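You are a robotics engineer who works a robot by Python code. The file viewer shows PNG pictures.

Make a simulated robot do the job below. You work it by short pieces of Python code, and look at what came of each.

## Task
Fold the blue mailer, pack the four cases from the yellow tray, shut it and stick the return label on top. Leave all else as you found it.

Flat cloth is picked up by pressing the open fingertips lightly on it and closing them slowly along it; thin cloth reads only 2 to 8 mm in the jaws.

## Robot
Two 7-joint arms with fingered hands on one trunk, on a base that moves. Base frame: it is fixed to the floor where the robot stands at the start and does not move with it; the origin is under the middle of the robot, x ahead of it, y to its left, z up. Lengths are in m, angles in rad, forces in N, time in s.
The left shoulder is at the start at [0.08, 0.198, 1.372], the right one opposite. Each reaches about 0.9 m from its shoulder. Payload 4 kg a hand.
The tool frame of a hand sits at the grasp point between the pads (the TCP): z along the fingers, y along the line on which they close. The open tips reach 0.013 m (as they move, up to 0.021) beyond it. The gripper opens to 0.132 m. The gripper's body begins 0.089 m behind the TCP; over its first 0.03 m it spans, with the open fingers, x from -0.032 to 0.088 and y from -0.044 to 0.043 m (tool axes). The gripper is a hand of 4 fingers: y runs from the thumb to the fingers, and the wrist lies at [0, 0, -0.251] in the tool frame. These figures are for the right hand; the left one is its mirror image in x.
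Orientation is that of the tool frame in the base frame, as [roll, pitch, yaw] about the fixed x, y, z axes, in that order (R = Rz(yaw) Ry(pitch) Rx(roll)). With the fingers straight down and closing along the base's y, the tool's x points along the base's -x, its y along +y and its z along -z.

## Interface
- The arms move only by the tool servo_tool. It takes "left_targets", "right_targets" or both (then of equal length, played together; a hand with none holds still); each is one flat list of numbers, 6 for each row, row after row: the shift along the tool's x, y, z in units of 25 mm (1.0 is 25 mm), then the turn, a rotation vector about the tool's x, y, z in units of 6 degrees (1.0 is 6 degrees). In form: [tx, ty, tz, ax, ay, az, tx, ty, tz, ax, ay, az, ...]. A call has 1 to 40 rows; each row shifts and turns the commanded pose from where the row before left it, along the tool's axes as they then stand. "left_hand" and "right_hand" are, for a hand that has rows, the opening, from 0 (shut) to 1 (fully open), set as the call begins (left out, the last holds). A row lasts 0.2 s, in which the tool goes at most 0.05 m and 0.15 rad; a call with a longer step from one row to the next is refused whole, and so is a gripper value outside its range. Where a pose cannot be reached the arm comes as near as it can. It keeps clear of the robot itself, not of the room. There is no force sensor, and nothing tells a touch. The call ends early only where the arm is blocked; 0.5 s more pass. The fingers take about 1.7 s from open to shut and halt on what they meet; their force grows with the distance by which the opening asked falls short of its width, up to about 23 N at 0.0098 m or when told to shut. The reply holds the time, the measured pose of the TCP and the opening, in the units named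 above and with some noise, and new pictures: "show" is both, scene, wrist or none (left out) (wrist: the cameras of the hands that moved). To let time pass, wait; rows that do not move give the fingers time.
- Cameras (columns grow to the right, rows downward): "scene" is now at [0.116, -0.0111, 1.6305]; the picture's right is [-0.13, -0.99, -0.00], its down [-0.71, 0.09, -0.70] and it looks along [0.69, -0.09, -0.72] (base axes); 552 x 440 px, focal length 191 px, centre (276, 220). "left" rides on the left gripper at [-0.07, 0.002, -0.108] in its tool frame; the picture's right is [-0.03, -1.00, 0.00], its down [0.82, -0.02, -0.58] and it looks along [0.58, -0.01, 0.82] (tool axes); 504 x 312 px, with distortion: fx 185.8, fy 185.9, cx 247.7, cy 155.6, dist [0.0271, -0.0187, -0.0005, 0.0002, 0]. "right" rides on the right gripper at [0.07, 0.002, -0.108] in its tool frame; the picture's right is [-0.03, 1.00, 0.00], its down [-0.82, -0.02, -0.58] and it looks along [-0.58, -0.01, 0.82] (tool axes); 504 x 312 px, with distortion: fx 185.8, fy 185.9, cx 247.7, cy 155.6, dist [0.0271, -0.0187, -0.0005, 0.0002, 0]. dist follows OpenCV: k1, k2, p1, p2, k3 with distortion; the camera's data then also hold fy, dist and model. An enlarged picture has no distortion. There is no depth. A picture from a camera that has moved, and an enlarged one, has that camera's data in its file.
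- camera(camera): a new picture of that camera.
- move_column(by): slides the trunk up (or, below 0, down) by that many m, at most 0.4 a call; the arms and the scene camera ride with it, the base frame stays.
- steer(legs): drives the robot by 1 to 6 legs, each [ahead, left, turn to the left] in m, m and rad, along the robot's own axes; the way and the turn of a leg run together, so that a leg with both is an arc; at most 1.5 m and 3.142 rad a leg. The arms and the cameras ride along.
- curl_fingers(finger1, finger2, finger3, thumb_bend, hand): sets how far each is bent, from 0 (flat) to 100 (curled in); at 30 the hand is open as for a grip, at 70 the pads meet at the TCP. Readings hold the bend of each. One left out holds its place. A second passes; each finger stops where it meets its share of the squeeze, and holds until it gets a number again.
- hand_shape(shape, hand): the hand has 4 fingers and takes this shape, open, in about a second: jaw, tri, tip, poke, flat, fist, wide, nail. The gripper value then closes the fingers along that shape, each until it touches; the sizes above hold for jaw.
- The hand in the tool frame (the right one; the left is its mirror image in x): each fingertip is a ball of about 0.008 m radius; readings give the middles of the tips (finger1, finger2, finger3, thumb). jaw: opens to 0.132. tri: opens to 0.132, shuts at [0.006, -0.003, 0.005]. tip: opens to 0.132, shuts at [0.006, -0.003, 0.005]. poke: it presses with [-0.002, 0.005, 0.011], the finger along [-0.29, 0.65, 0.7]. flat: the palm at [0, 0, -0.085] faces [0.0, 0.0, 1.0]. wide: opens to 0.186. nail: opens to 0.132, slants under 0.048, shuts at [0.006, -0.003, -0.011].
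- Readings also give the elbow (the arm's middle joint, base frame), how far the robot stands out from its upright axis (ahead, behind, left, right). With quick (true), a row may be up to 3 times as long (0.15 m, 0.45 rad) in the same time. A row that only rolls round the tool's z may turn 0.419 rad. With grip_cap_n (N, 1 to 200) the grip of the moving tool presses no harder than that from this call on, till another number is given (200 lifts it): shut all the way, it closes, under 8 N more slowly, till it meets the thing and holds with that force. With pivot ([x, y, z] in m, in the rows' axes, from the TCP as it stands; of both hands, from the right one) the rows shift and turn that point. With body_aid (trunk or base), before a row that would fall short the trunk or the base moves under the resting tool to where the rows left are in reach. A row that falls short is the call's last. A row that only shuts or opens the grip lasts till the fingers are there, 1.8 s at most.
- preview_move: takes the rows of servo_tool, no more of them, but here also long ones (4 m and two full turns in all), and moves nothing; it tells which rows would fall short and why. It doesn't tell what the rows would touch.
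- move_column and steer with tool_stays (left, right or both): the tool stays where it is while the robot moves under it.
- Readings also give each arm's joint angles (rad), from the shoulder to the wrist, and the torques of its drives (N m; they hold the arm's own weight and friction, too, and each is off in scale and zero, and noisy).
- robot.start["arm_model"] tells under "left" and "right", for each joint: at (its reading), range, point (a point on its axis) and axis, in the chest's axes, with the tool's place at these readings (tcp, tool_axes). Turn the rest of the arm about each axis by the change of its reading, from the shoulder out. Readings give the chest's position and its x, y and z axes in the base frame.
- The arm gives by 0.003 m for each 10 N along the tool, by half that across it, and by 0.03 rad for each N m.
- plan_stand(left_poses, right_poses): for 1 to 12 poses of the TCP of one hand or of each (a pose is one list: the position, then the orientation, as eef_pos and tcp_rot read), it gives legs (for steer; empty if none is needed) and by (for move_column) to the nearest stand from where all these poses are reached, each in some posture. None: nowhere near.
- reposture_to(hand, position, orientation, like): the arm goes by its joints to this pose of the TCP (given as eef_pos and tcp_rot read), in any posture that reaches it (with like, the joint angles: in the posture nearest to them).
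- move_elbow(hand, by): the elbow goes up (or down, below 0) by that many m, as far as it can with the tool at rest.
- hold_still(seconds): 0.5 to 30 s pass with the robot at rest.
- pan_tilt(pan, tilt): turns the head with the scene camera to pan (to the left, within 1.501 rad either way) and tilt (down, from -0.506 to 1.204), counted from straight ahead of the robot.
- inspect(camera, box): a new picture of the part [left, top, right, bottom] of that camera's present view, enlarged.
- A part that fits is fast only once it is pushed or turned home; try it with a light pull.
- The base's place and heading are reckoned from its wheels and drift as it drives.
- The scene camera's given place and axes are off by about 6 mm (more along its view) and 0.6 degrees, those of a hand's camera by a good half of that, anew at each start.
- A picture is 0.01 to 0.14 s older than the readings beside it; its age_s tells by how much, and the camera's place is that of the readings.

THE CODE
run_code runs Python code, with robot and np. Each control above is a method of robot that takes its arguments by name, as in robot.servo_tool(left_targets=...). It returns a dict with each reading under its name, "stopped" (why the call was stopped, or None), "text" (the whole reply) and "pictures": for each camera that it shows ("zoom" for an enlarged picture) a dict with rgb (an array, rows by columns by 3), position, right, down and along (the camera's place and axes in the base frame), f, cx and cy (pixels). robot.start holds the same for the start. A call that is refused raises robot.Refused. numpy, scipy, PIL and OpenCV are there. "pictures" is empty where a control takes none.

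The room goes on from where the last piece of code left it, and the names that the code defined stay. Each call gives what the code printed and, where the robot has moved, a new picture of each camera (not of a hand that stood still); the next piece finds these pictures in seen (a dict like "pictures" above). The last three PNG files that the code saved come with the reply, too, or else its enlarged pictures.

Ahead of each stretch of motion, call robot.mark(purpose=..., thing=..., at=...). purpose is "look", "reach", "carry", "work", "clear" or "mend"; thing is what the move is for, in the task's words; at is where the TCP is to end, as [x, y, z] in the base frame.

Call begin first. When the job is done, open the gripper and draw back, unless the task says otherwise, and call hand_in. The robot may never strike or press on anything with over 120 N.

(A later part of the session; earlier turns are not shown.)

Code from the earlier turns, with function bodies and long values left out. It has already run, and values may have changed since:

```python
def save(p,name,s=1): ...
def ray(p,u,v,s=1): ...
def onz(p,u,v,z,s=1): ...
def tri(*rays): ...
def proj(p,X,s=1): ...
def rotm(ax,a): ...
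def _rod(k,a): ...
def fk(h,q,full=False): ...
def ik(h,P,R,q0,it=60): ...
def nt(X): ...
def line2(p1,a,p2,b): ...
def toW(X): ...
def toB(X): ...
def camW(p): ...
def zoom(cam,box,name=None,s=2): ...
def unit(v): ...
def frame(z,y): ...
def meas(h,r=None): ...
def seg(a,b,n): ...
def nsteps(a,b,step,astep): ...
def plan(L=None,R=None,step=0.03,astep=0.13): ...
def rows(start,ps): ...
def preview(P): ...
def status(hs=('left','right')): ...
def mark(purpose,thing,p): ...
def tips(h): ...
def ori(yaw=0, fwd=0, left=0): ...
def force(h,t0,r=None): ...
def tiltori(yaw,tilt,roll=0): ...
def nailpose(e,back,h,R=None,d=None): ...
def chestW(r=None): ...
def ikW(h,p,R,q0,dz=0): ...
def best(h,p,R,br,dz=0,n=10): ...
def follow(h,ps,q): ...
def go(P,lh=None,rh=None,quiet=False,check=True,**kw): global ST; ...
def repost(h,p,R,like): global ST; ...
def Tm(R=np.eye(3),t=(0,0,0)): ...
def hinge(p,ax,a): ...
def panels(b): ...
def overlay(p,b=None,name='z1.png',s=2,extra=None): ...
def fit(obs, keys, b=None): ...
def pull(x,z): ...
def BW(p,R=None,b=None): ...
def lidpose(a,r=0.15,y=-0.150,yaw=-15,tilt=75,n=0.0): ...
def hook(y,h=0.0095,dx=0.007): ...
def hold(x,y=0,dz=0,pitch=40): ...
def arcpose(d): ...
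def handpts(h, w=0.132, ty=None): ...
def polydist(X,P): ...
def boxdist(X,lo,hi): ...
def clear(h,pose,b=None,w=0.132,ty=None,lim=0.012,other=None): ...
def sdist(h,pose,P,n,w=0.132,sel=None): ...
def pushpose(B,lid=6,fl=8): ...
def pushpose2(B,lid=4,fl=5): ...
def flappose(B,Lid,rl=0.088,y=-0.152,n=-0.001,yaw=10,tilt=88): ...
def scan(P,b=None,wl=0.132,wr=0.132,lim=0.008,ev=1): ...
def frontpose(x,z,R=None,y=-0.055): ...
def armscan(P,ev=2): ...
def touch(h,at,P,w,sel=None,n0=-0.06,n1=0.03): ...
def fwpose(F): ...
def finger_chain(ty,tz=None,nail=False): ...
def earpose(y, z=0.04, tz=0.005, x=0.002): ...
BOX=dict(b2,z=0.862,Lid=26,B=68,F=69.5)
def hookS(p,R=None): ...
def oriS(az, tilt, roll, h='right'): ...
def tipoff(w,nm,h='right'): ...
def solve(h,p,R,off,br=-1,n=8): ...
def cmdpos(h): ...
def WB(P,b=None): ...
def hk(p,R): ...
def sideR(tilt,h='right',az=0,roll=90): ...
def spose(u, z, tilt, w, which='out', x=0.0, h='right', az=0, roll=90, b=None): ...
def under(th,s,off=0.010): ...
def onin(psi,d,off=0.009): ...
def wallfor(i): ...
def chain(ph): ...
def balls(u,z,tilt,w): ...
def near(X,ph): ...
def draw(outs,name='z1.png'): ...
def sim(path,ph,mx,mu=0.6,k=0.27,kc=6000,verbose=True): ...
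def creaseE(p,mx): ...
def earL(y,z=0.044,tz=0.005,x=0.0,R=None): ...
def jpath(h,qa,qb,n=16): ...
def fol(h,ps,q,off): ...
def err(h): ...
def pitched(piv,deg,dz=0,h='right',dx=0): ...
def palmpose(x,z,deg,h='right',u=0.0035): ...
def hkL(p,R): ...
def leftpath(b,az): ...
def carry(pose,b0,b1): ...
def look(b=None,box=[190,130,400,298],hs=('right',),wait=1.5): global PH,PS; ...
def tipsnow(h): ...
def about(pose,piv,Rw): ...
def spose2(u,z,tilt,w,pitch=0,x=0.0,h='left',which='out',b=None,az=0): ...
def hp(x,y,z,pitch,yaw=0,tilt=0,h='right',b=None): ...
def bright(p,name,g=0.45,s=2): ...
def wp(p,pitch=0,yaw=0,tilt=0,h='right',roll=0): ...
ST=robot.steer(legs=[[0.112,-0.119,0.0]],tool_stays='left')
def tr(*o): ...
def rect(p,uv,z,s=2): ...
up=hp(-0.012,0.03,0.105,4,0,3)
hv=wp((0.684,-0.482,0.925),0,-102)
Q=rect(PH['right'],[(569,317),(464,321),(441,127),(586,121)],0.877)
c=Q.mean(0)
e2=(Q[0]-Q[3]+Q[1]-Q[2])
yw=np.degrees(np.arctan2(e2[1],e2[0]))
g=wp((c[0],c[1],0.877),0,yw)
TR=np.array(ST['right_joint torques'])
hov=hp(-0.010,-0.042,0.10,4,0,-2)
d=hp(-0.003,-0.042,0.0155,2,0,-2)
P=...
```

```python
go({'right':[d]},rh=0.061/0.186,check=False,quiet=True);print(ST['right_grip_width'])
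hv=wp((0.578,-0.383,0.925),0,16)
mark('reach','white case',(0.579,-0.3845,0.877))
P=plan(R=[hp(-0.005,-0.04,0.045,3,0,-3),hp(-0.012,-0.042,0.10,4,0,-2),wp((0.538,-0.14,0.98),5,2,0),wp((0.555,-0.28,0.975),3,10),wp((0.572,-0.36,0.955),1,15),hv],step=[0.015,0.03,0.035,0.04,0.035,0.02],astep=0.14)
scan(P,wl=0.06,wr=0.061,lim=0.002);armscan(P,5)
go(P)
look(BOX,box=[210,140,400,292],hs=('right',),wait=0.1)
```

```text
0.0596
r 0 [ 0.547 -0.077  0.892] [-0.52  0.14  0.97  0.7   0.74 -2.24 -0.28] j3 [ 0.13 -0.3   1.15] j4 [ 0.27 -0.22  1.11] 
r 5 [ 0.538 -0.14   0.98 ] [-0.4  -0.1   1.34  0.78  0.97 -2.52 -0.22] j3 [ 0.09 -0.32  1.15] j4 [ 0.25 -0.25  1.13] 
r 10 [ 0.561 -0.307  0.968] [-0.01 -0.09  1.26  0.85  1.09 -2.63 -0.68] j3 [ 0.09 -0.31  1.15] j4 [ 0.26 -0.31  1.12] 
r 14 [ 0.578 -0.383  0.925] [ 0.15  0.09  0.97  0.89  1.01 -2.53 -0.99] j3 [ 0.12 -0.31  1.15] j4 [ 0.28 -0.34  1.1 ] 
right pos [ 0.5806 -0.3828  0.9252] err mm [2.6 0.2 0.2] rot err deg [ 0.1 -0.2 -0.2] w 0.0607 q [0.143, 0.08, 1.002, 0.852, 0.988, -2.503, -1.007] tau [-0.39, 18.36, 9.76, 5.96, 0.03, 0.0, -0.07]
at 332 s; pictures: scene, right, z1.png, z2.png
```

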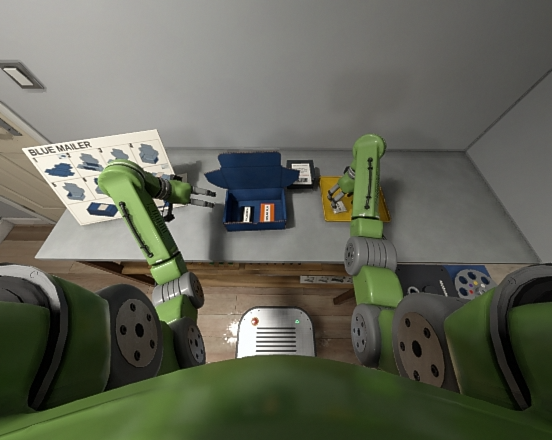

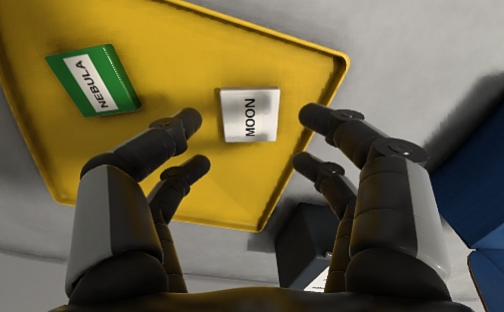

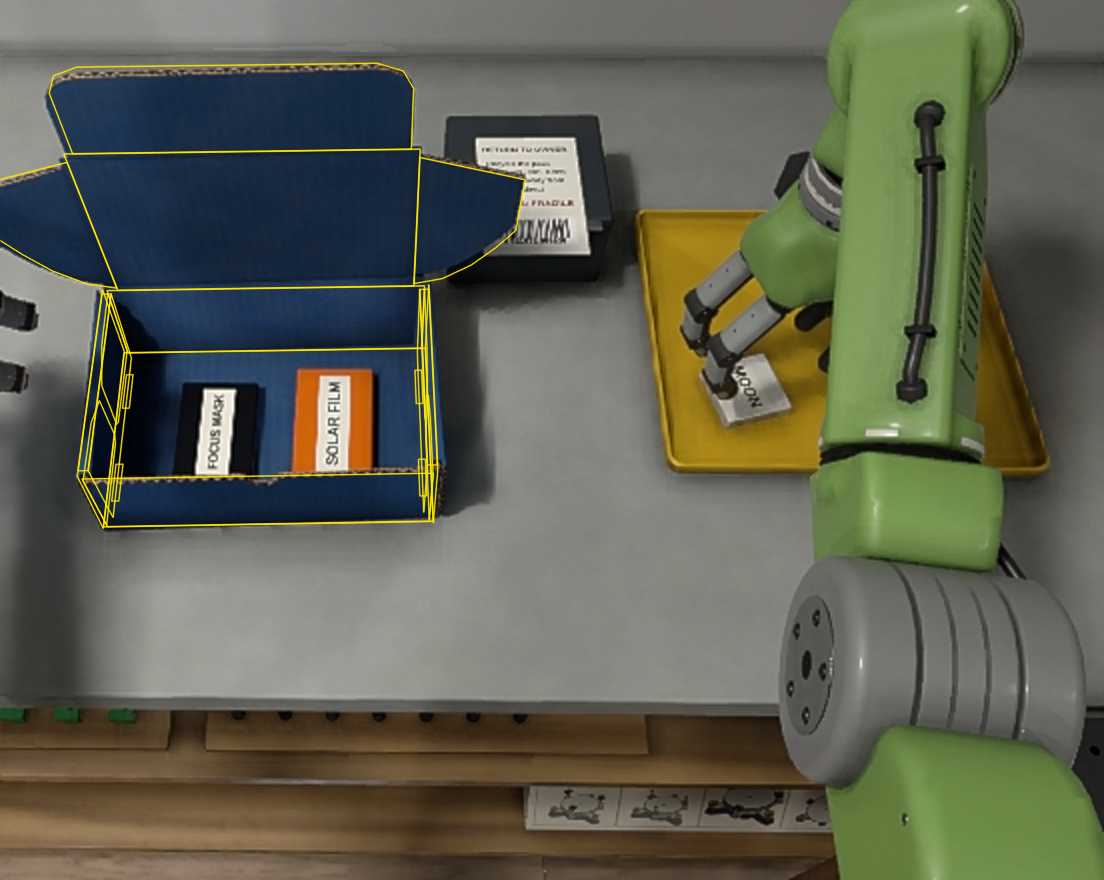

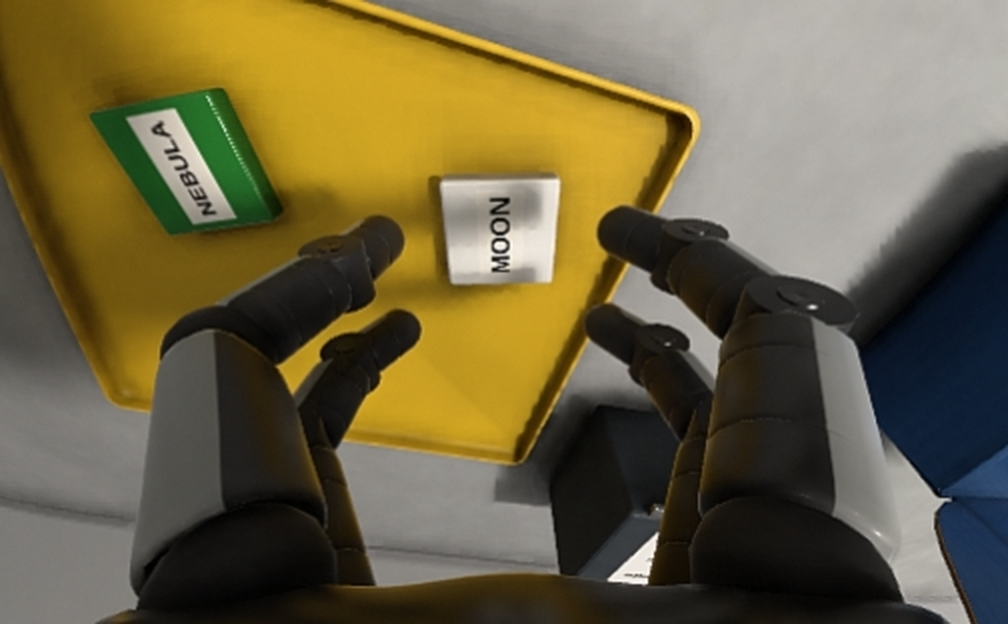

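```python
Q=rect(PH['right'],[(552,282),(451,284),(440,182),(560,179)],0.879)
print('green');Qg=rect(PH['right'],[(271,222),(171,235),(90,116),(207,92)],0.877)
print('black,orange far edges',[WB(onz(PS,u,v,0.876,2)).round(4) for u,v in[(182,383),(258,383),(297,369),(373,369)]])
c=Q.mean(0);e2=(Q[0]-Q[3]+Q[1]-Q[2]);yw=np.degrees(np.arctan2(e2[1],e2[0]))
g=wp((c[0]-0.001,c[1],0.8775),0,yw);print(g[0],yw)
assert abs(yw-16)<5 and np.linalg.norm(c[:2]-[0.579,-0.3845])<0.008
mark('reach','white case',g[0]);TR=np.array(ST['right_joint torques'])
go(plan(R=[(g[0]+[0,0,0.022],g[1]),g],step=[0.014,0.008]));print(force('right',TR),tips('right').round(4))
go({'right':[g]},rh=0,check=False,quiet=True);print(ST['right_grip_width'])
mark('carry','white case',BW([-0.004,0.038,0.028]))
go(plan(R=[(g[0]+[-0.002,0.004,0.028],g[1])],step=0.01),check=False)
look(None,box=[300,150,420,246],hs=('right',),wait=0.1)
```

```text
c [ 0.5774 -0.382   0.879 ] e1 0.0489 -74.2 e2 0.0485 15.7
green
c [ 0.5834 -0.5123  0.877 ] e1 0.0481 -67.5 e2 0.0493 22.3
black,orange far edges [array([0.0359, 0.066 , 0.014 ]), array([0.0348, 0.0099, 0.014 ]), array([ 0.0468, -0.0187,  0.014 ]), array([ 0.0457, -0.0752,  0.014 ])]
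[ 0.5764 -0.382   0.8775] 15.709489521705333
right pos [ 0.578  -0.3819  0.8782] err mm [1.6 0.1 0.7] rot err deg [ 0.1 -0.2  0.1] w 0.0607 q [0.14, 0.08, 0.866, 0.906, 0.874, -2.346, -1.119] tau [0.13, 18.06, 10.1, 6.71, 0.06, -0.03, -0.15]
[ 0.3459 -0.0869 -0.72  ] [[ 0.5503 -0.3488  0.8734]
 [ 0.585  -0.3404  0.8737]
 [ 0.6062 -0.4148  0.8735]
 [ 0.572  -0.4236  0.8733]]
0.0448
right pos [ 0.5771 -0.3791  0.9071] err mm [ 2.7 -1.1  1.6] rot err deg [-0.  -0.3  0.1] w 0.0453 q [0.134, 0.059, 0.965, 0.881, 0.941, -2.44, -1.045] tau [0.0, 19.27, 9.54, 5.94, 0.0, 0.0, -0.06]
at 335 s; pictures: scene, right, z1.png, z2.png
```

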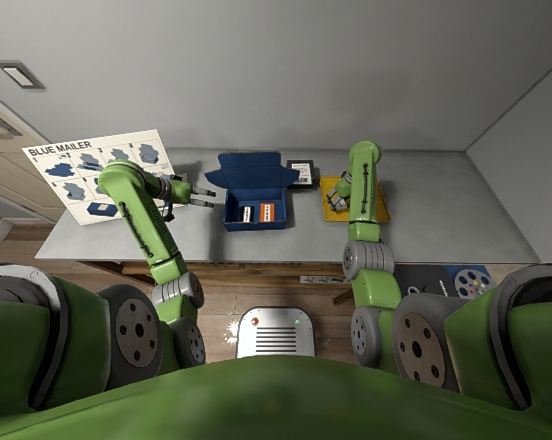

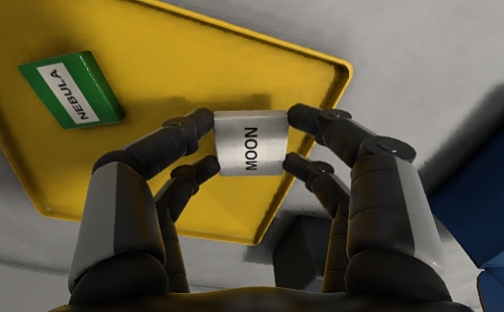

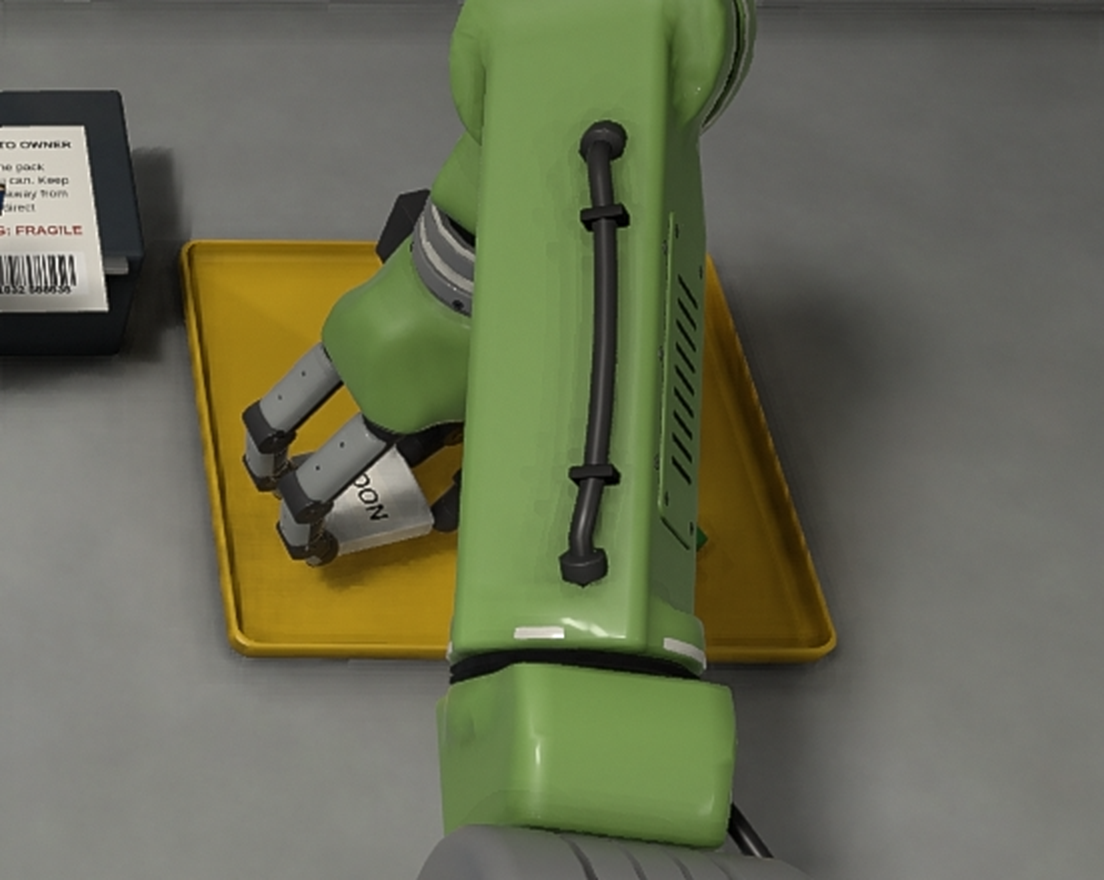

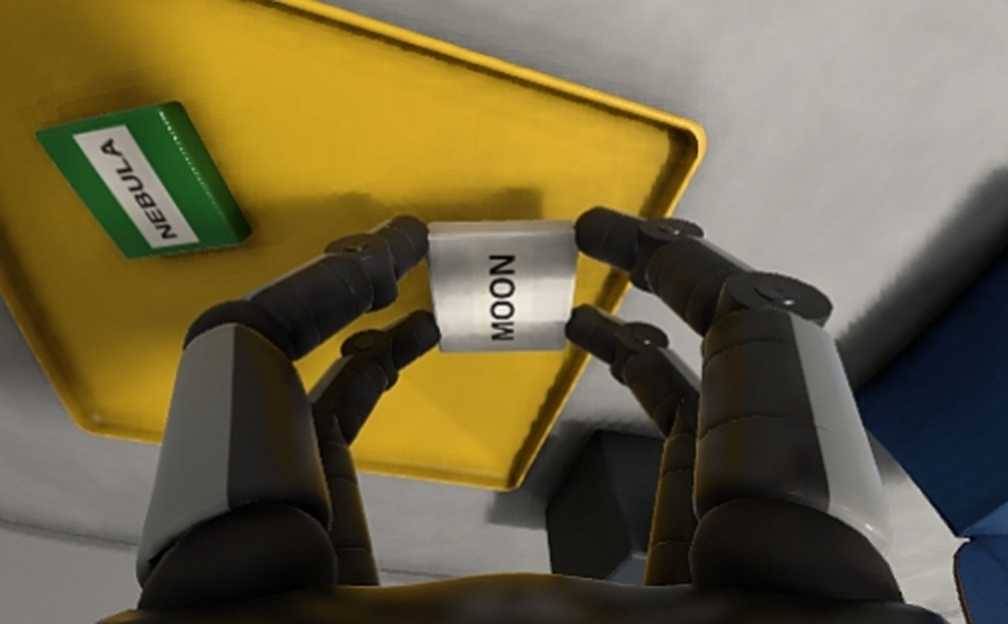

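```python
hov=hp(-0.012,0.035,0.105,4,0,2);d=hp(-0.007,0.038,0.0265,1,0,1)
P=plan(R=[wp((0.568,-0.345,0.95),2,13),wp((0.55,-0.26,0.978),4,8),wp((0.535,-0.14,0.982),5,3,1),wp((0.535,-0.04,0.978),5,0.8,2),hov,hp(-0.008,0.037,0.046,3,0,2),d],step=[0.025,0.035,0.04,0.035,0.025,0.02,0.007],astep=0.14)
scan(P,wl=0.06,wr=0.058,lim=0.004)
go(P);print(WB(tips('right')).round(4))
look(None,box=[190,140,330,252],hs=('right',),wait=0.0)
z=zoom('left',[110,10,230,100],'z3.png')
```

```text
right pos [0.5445 0.0017 0.8894] err mm [ 1.5 -0.2  0.9] rot err deg [-0.2 -0.1 -0.1] w 0.0453 q [-0.63, 0.34, 0.848, 0.541, 0.719, -2.103, -0.237] tau [-0.72, 21.01, 9.4, 6.28, 0.05, 0.11, -0.01]
[[-0.0235  0.0686  0.022 ]
 [ 0.0127  0.0681  0.0231]
 [ 0.0127  0.0075  0.0221]
 [-0.0236  0.0081  0.0214]]
at 340 s; pictures: scene, right, z1.png, z2.png, z3.png
```

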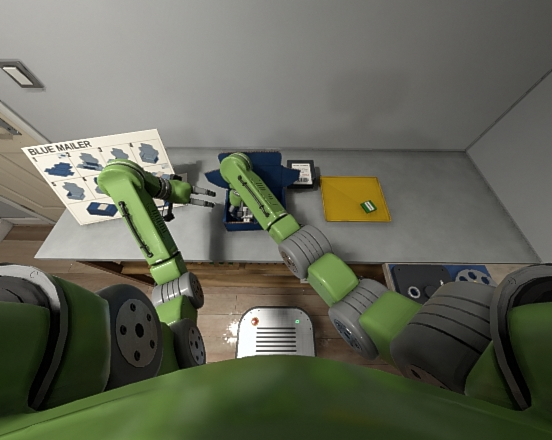

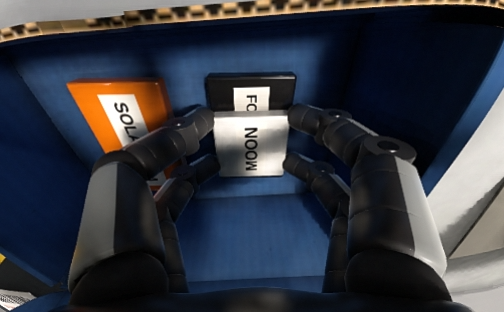

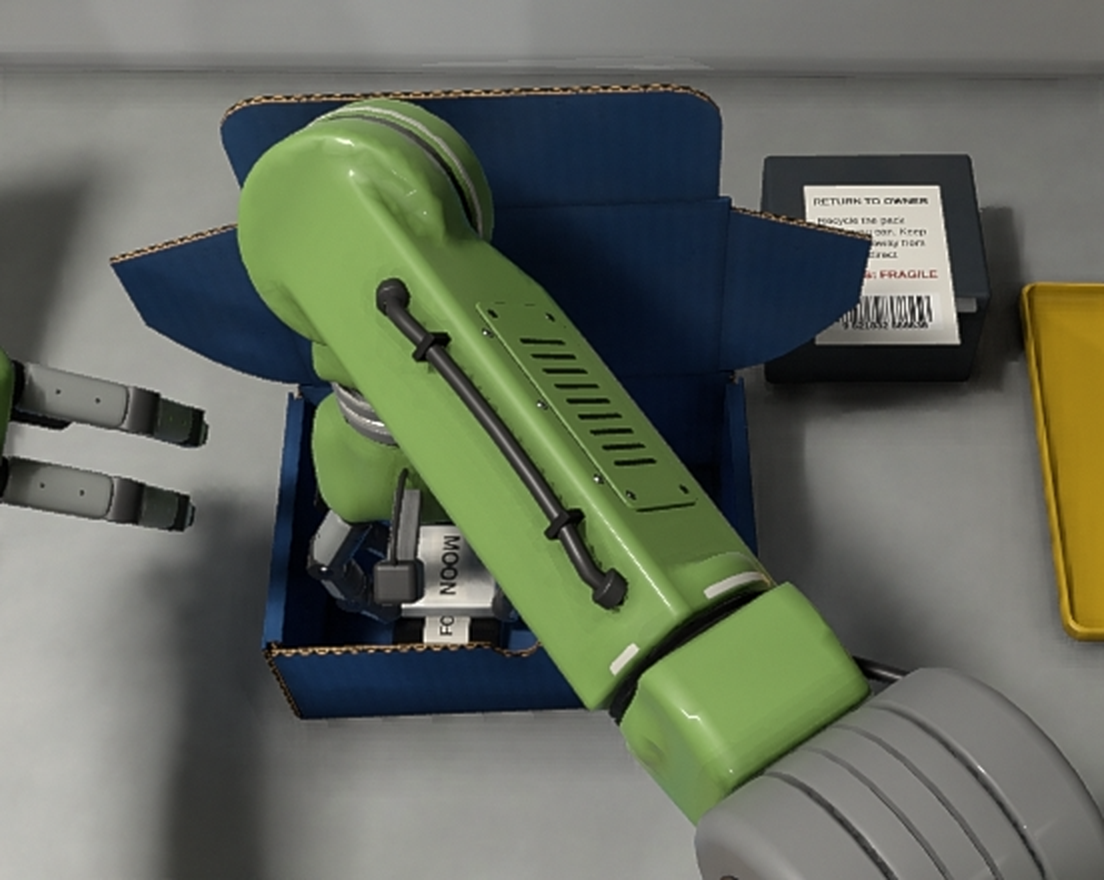

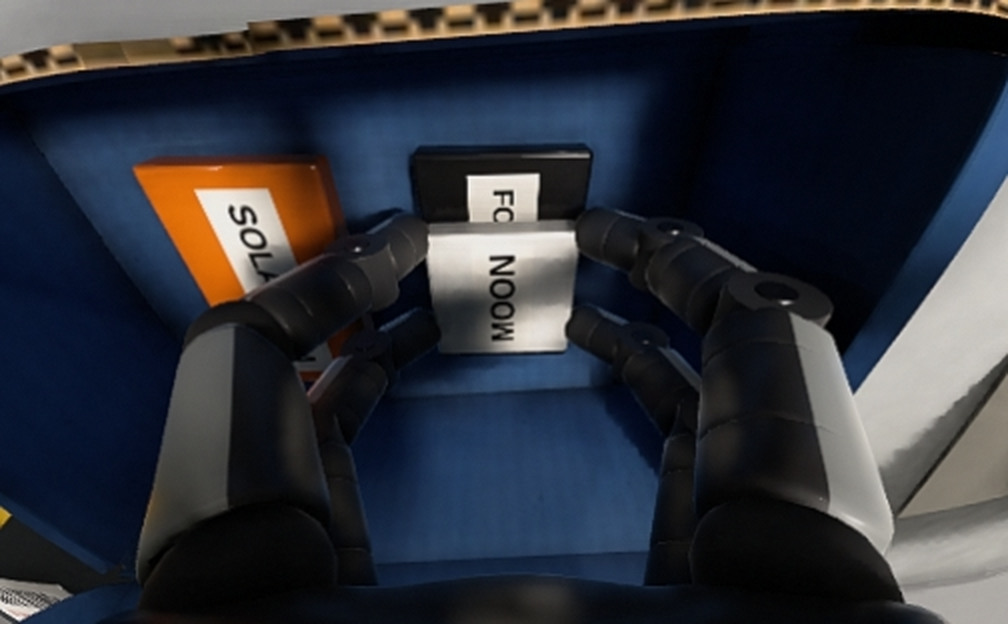

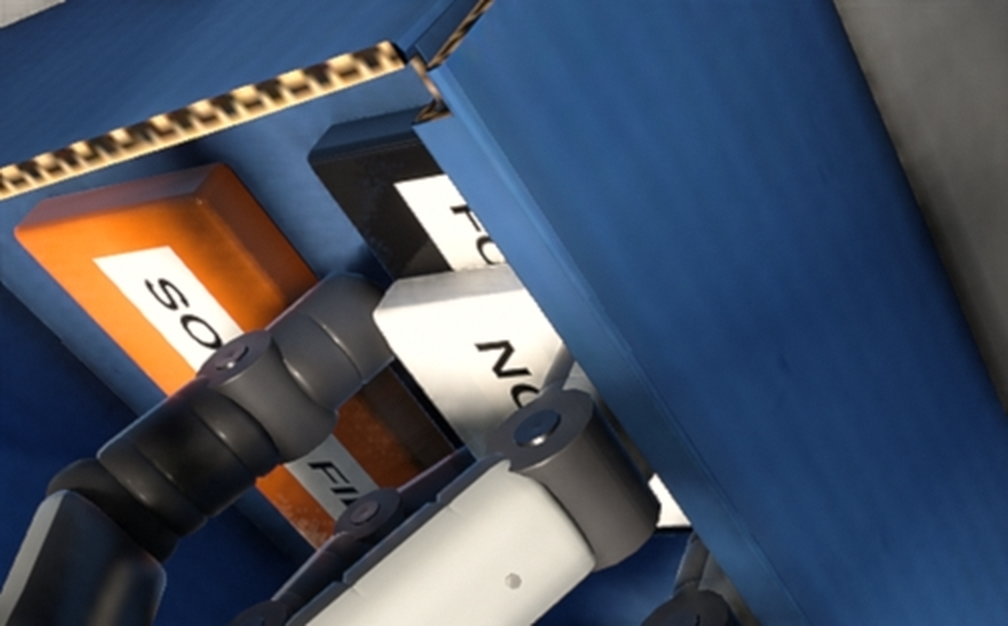

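```python
kb=tr((PH['right'],414,156,2),(z,308,160,2));kw=tr((PH['right'],428,235,2),(z,374,315,2));ko=tr((PH['right'],134,168,2),(z,14,235,2));kwb=tr((PH['right'],428,223,2),(z,392,282,2))
print(kb,kw,ko,kwb)
go({'right':[d]},rh=0.060/0.186,check=False,quiet=True);print(ST['right_grip_width'])
hv=wp((0.582,-0.511,0.925),0,22)
mark('reach','green case',(0.583,-0.512,0.877))
P=plan(R=[hp(-0.008,0.037,0.055,3,0,2),hp(-0.013,0.03,0.105,4,0,2),wp((0.538,-0.13,0.982),5,3,0),wp((0.555,-0.33,0.978),3,13),wp((0.576,-0.48,0.958),1,20),hv],step=[0.015,0.03,0.04,0.045,0.04,0.022],astep=0.14)
scan(P,wl=0.06,wr=0.06,lim=0.002)
go(P)
look(BOX,box=[210,140,400,292],hs=('right',),wait=0.1)
```

```text
(array([ 0.5037, -0.0208,  0.8778]), np.float64(1.7)) (array([ 0.524 , -0.0178,  0.8894]), np.float64(1.7)) (array([ 0.506 , -0.1073,  0.8763]), np.float64(1.5)) (array([ 0.5238, -0.0189,  0.8806]), np.float64(1.6))
0.0601
right pos [ 0.5824 -0.5154  0.9267] err mm [ 0.4 -4.4  1.7] rot err deg [-0.1  0.1  0.2] w 0.0601 q [0.396, 0.272, 0.885, 0.724, 0.911, -2.403, -1.443] tau [-0.12, 21.94, 9.4, 6.48, -0.1, 0.15, -0.11]
at 346 s; pictures: scene, right, z1.png, z2.png
```

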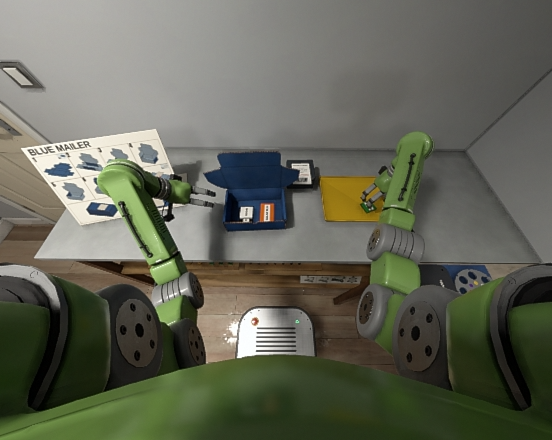

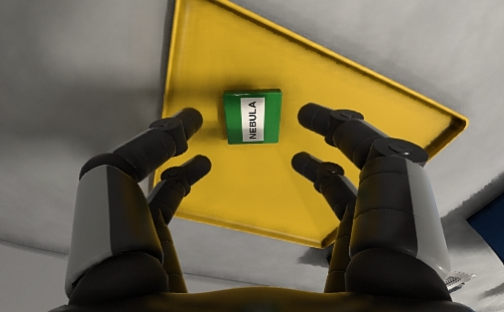

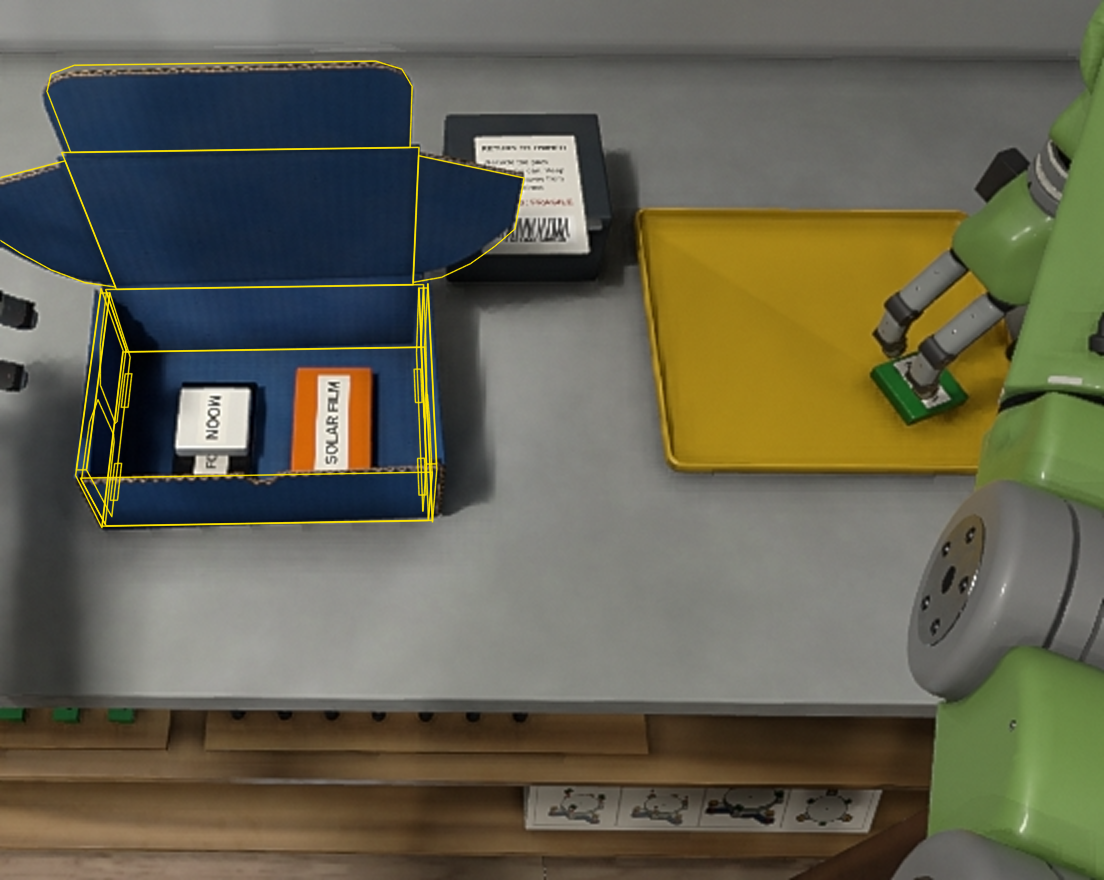

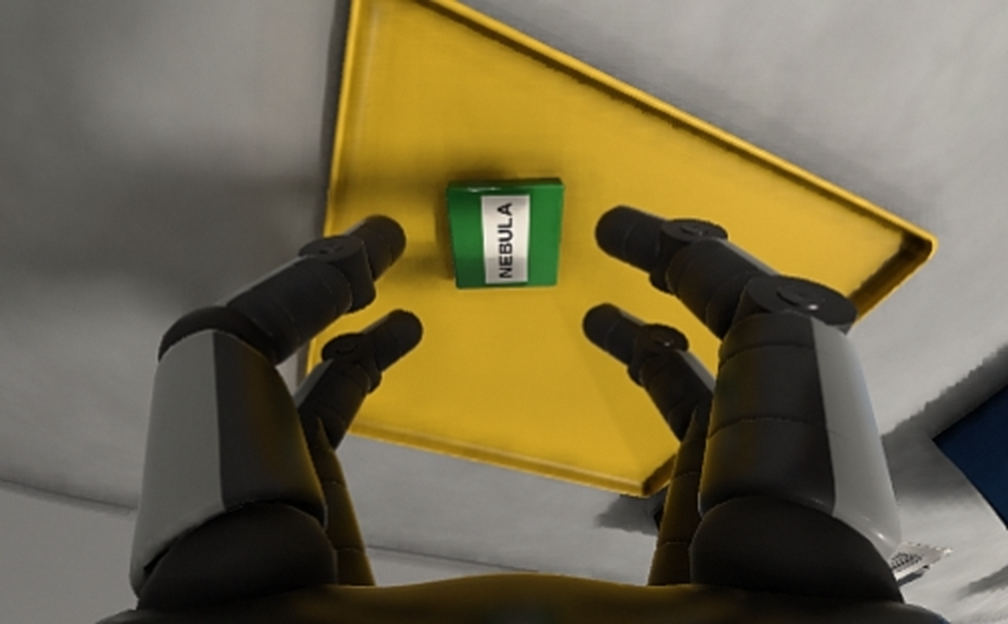

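```python
Q=rect(PH['right'],[(557,285),(457,288),(446,188),(565,185)],0.877)
c=Q.mean(0);e2=(Q[0]-Q[3]+Q[1]-Q[2]);yw=np.degrees(np.arctan2(e2[1],e2[0]))
g=wp((c[0]-0.001,c[1]+0.001,0.877),0,yw);print(g[0],yw)
assert abs(yw-22)<5 and np.linalg.norm(c[:2]-[0.583,-0.512])<0.008
mark('reach','green case',g[0]);TR=np.array(ST['right_joint torques'])
go(plan(R=[(g[0]+[0,0,0.022],g[1]),g],step=[0.014,0.008]));print(force('right',TR),tips('right').round(4))
go({'right':[g]},rh=0,check=False,quiet=True);print(ST['right_grip_width'])
mark('carry','green case',BW([-0.002,-0.043,0.027]))
go(plan(R=[(g[0]+[-0.002,0.006,0.028],g[1])],step=0.01),check=False)
look(None,box=[300,150,420,246],hs=('right',),wait=0.1)
```

```text
c [ 0.5833 -0.5106  0.877 ] e1 0.0498 -67.6 e2 0.049 22.3
[ 0.5823 -0.5096  0.877 ] 22.336836794354905
right pos [ 0.583  -0.5127  0.8786] err mm [ 0.8 -3.1  1.6] rot err deg [-0.1  0.1 -0.2] w 0.0595 q [0.389, 0.279, 0.752, 0.759, 0.801, -2.243, -1.548] tau [-0.41, 19.7, 9.07, 5.56, -0.03, 0.16, -0.11]
[ 0.2711 -0.4967  2.4267] [[ 0.5525 -0.4845  0.8734]
 [ 0.5854 -0.4712  0.8738]
 [ 0.6147 -0.5404  0.8733]
 [ 0.581  -0.555   0.8738]]
0.0463
right pos [ 0.5813 -0.5046  0.9066] err mm [ 1.  -1.   1.6] rot err deg [-0.  -0.   0.3] w 0.0459 q [0.377, 0.246, 0.855, 0.747, 0.873, -2.347, -1.473] tau [-0.07, 20.64, 10.11, 6.61, -0.05, -0.01, -0.11]
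at 351 s; pictures: scene, right, z1.png, z2.png
```

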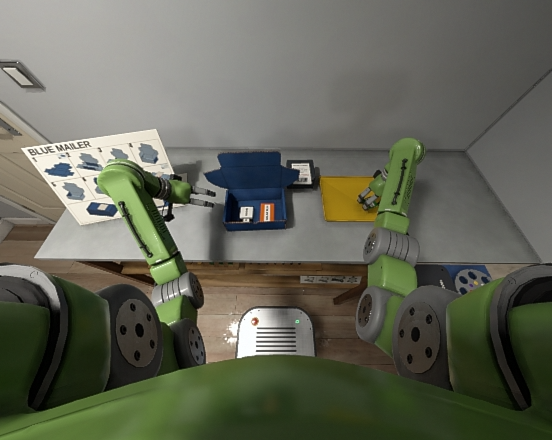

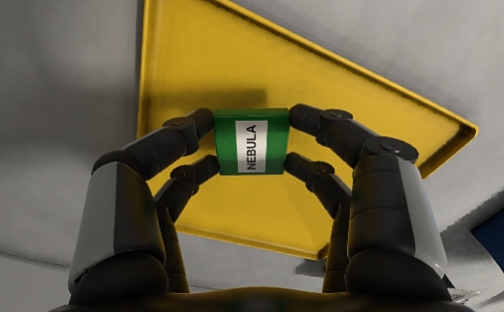

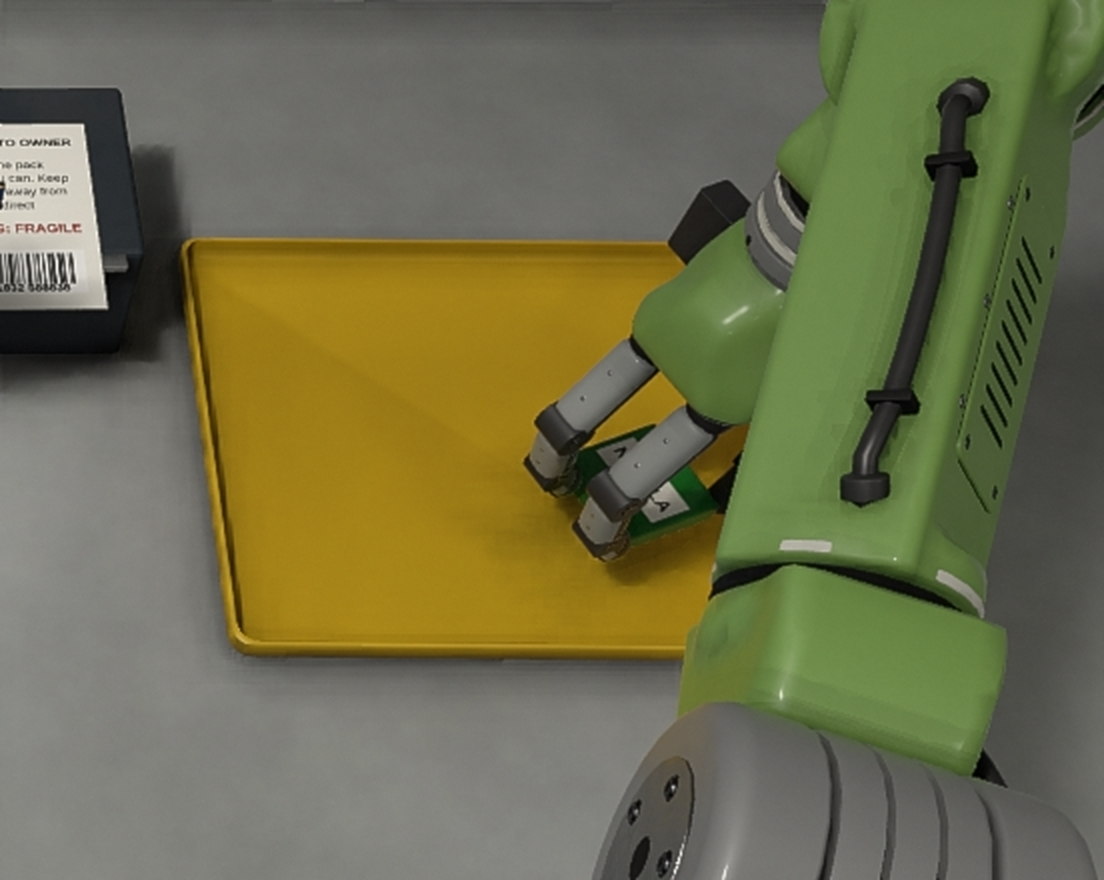

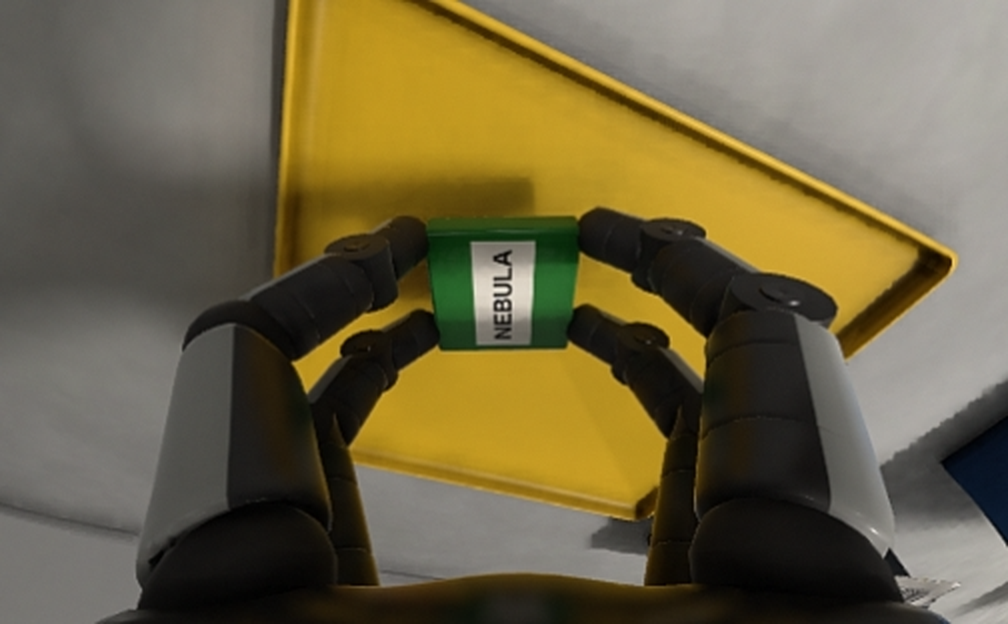

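```python
hov=hp(-0.010,-0.043,0.105,4,0,-2);d=hp(-0.003,-0.044,0.0258,1,0,-1)
P=plan(R=[wp((0.574,-0.46,0.945),1,19),wp((0.556,-0.32,0.975),3,12),wp((0.538,-0.15,0.982),5,3,-1),hov,hp(-0.005,-0.043,0.046,3,0,-2),d],step=[0.028,0.04,0.04,0.028,0.02,0.007],astep=0.14)
scan(P,wl=0.06,wr=0.058,lim=0.003)
go(P);print(WB(tips('right')).round(4))
go({'right':[d]},rh=0.059/0.186,check=False,quiet=True);print(ST['right_grip_width'])
up=hp(-0.012,-0.048,0.105,6,0,0)
mark('clear','green case',up[0])
go(plan(R=[hp(-0.005,-0.043,0.055,3,0,-2),up],step=[0.015,0.025]))
look(None,box=[190,140,330,252],hs=('right','left'),wait=0.0)
```

```text
18 {'right': {'sR': ('th1', 2), 'iR': ('th1', 2)}}
19 {'right': {'sR': ('th1', 1), 'iR': ('th1', 1)}}
20 {'right': {'sR': ('th0', -1), 'iR': ('th0', -1)}}
right pos [ 0.548  -0.0796  0.8888] err mm [-0.1  0.5  1. ] rot err deg [-0.1 -0.1  0.2] w 0.0459 q [-0.506, 0.115, 1.1, 0.527, 0.716, -2.145, -0.349] tau [-0.55, 17.77, 8.95, 5.98, 0.07, 0.08, -0.05]
[[-0.0204 -0.0133  0.0206]
 [ 0.0148 -0.0128  0.0209]
 [ 0.0148 -0.074   0.0233]
 [-0.0202 -0.0737  0.0216]]
0.0581
right pos [ 0.5405 -0.083   0.9669] err mm [ 1.3  1.1 -0.1] rot err deg [-0.   0.   0.2] w 0.0578 q [-0.518, -0.009, 1.321, 0.628, 0.815, -2.342, -0.22] tau [-0.07, 18.86, 9.74, 6.16, -0.02, 0.0, -0.06]
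at 359 s; pictures: scene, right, z1.png, z2.png, z3.png
```

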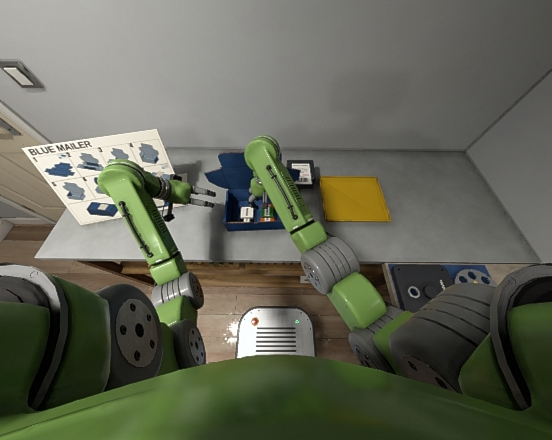

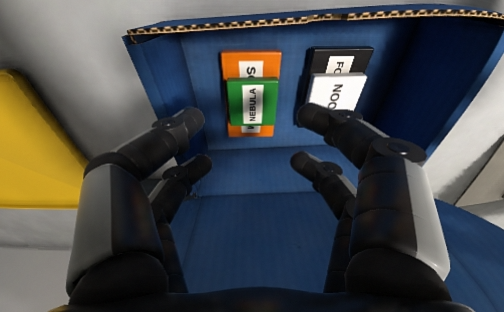

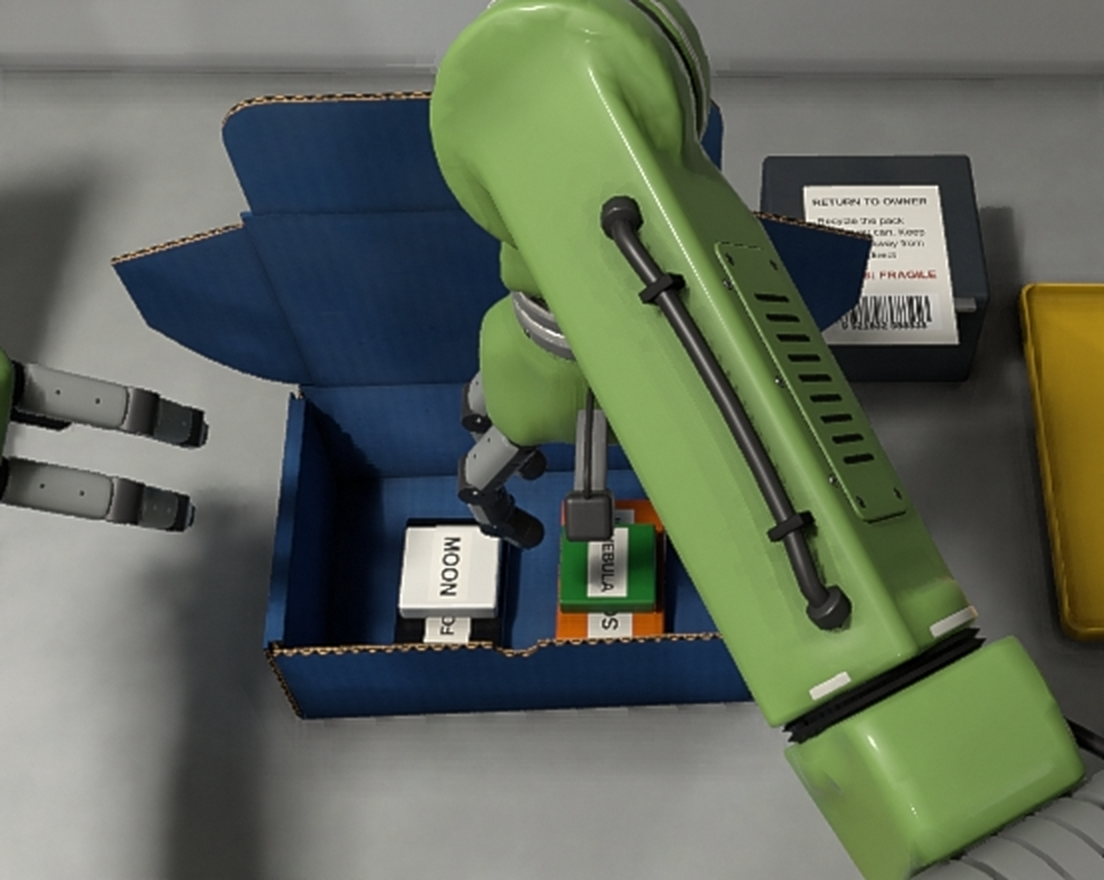

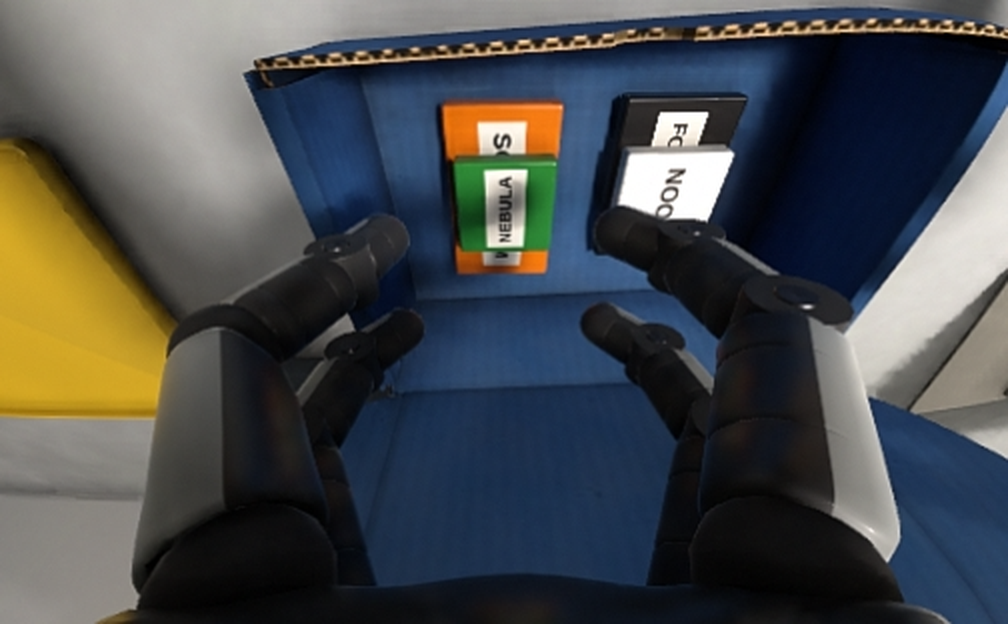

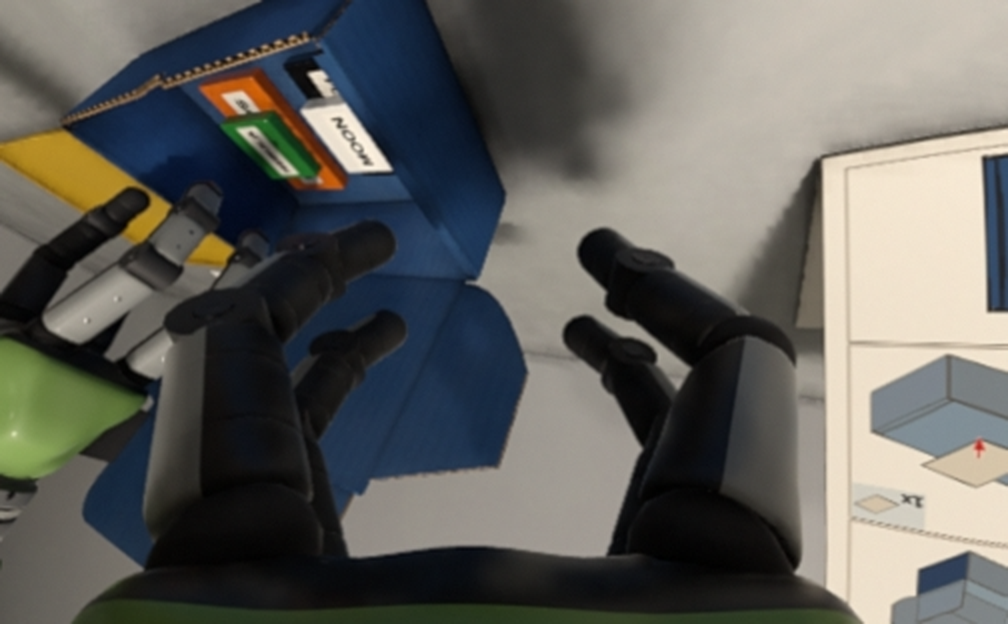

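```python
PS2,PR2,PL2=PS,PH['right'],PH['left']
for n,a,b_ in [('fL top tip',(501,466),(111,261)),('fL low tip',(529,372),(147,325)),('fL root top',(370,479),(244,223)),('lid TL',(367,494),(241,212)),('oL back top',(481,277),(291,394)),('F top L',(316,37),(268,650))]:
    X,e=tr((PL2,*a,2),(PS2,*b_,2));print(n,WB(X).round(4),e)
X,e=tr((PL2,63,122,2),(PR2,255,63,2));print('F top R',WB(X).round(4),e)
ZA=zoom('left',[195,120,291,180]);bright(ZA,'z1.png',0.7)
ZB=zoom('left',[150,205,270,280]);bright(ZB,'z2.png',0.7)
ZC=zoom('scene',[198,160,258,208]);bright(ZC,'z3.png',0.7)
```

```text
fL top tip [0.0583 0.1707 0.1889] 1.2
fL low tip [0.0634 0.1706 0.1408] 0.5
fL root top [0.0579 0.1056 0.2113] 1.2
lid TL [0.0589 0.1059 0.2176] 0.6
oL back top [0.073  0.1179 0.077 ] 0.8
F top L [-0.0769  0.1119  0.0764] 2.2
F top R [-0.0724 -0.118   0.0732] 2.9
at 359 s; pictures: z1.png, z2.png, z3.png
```

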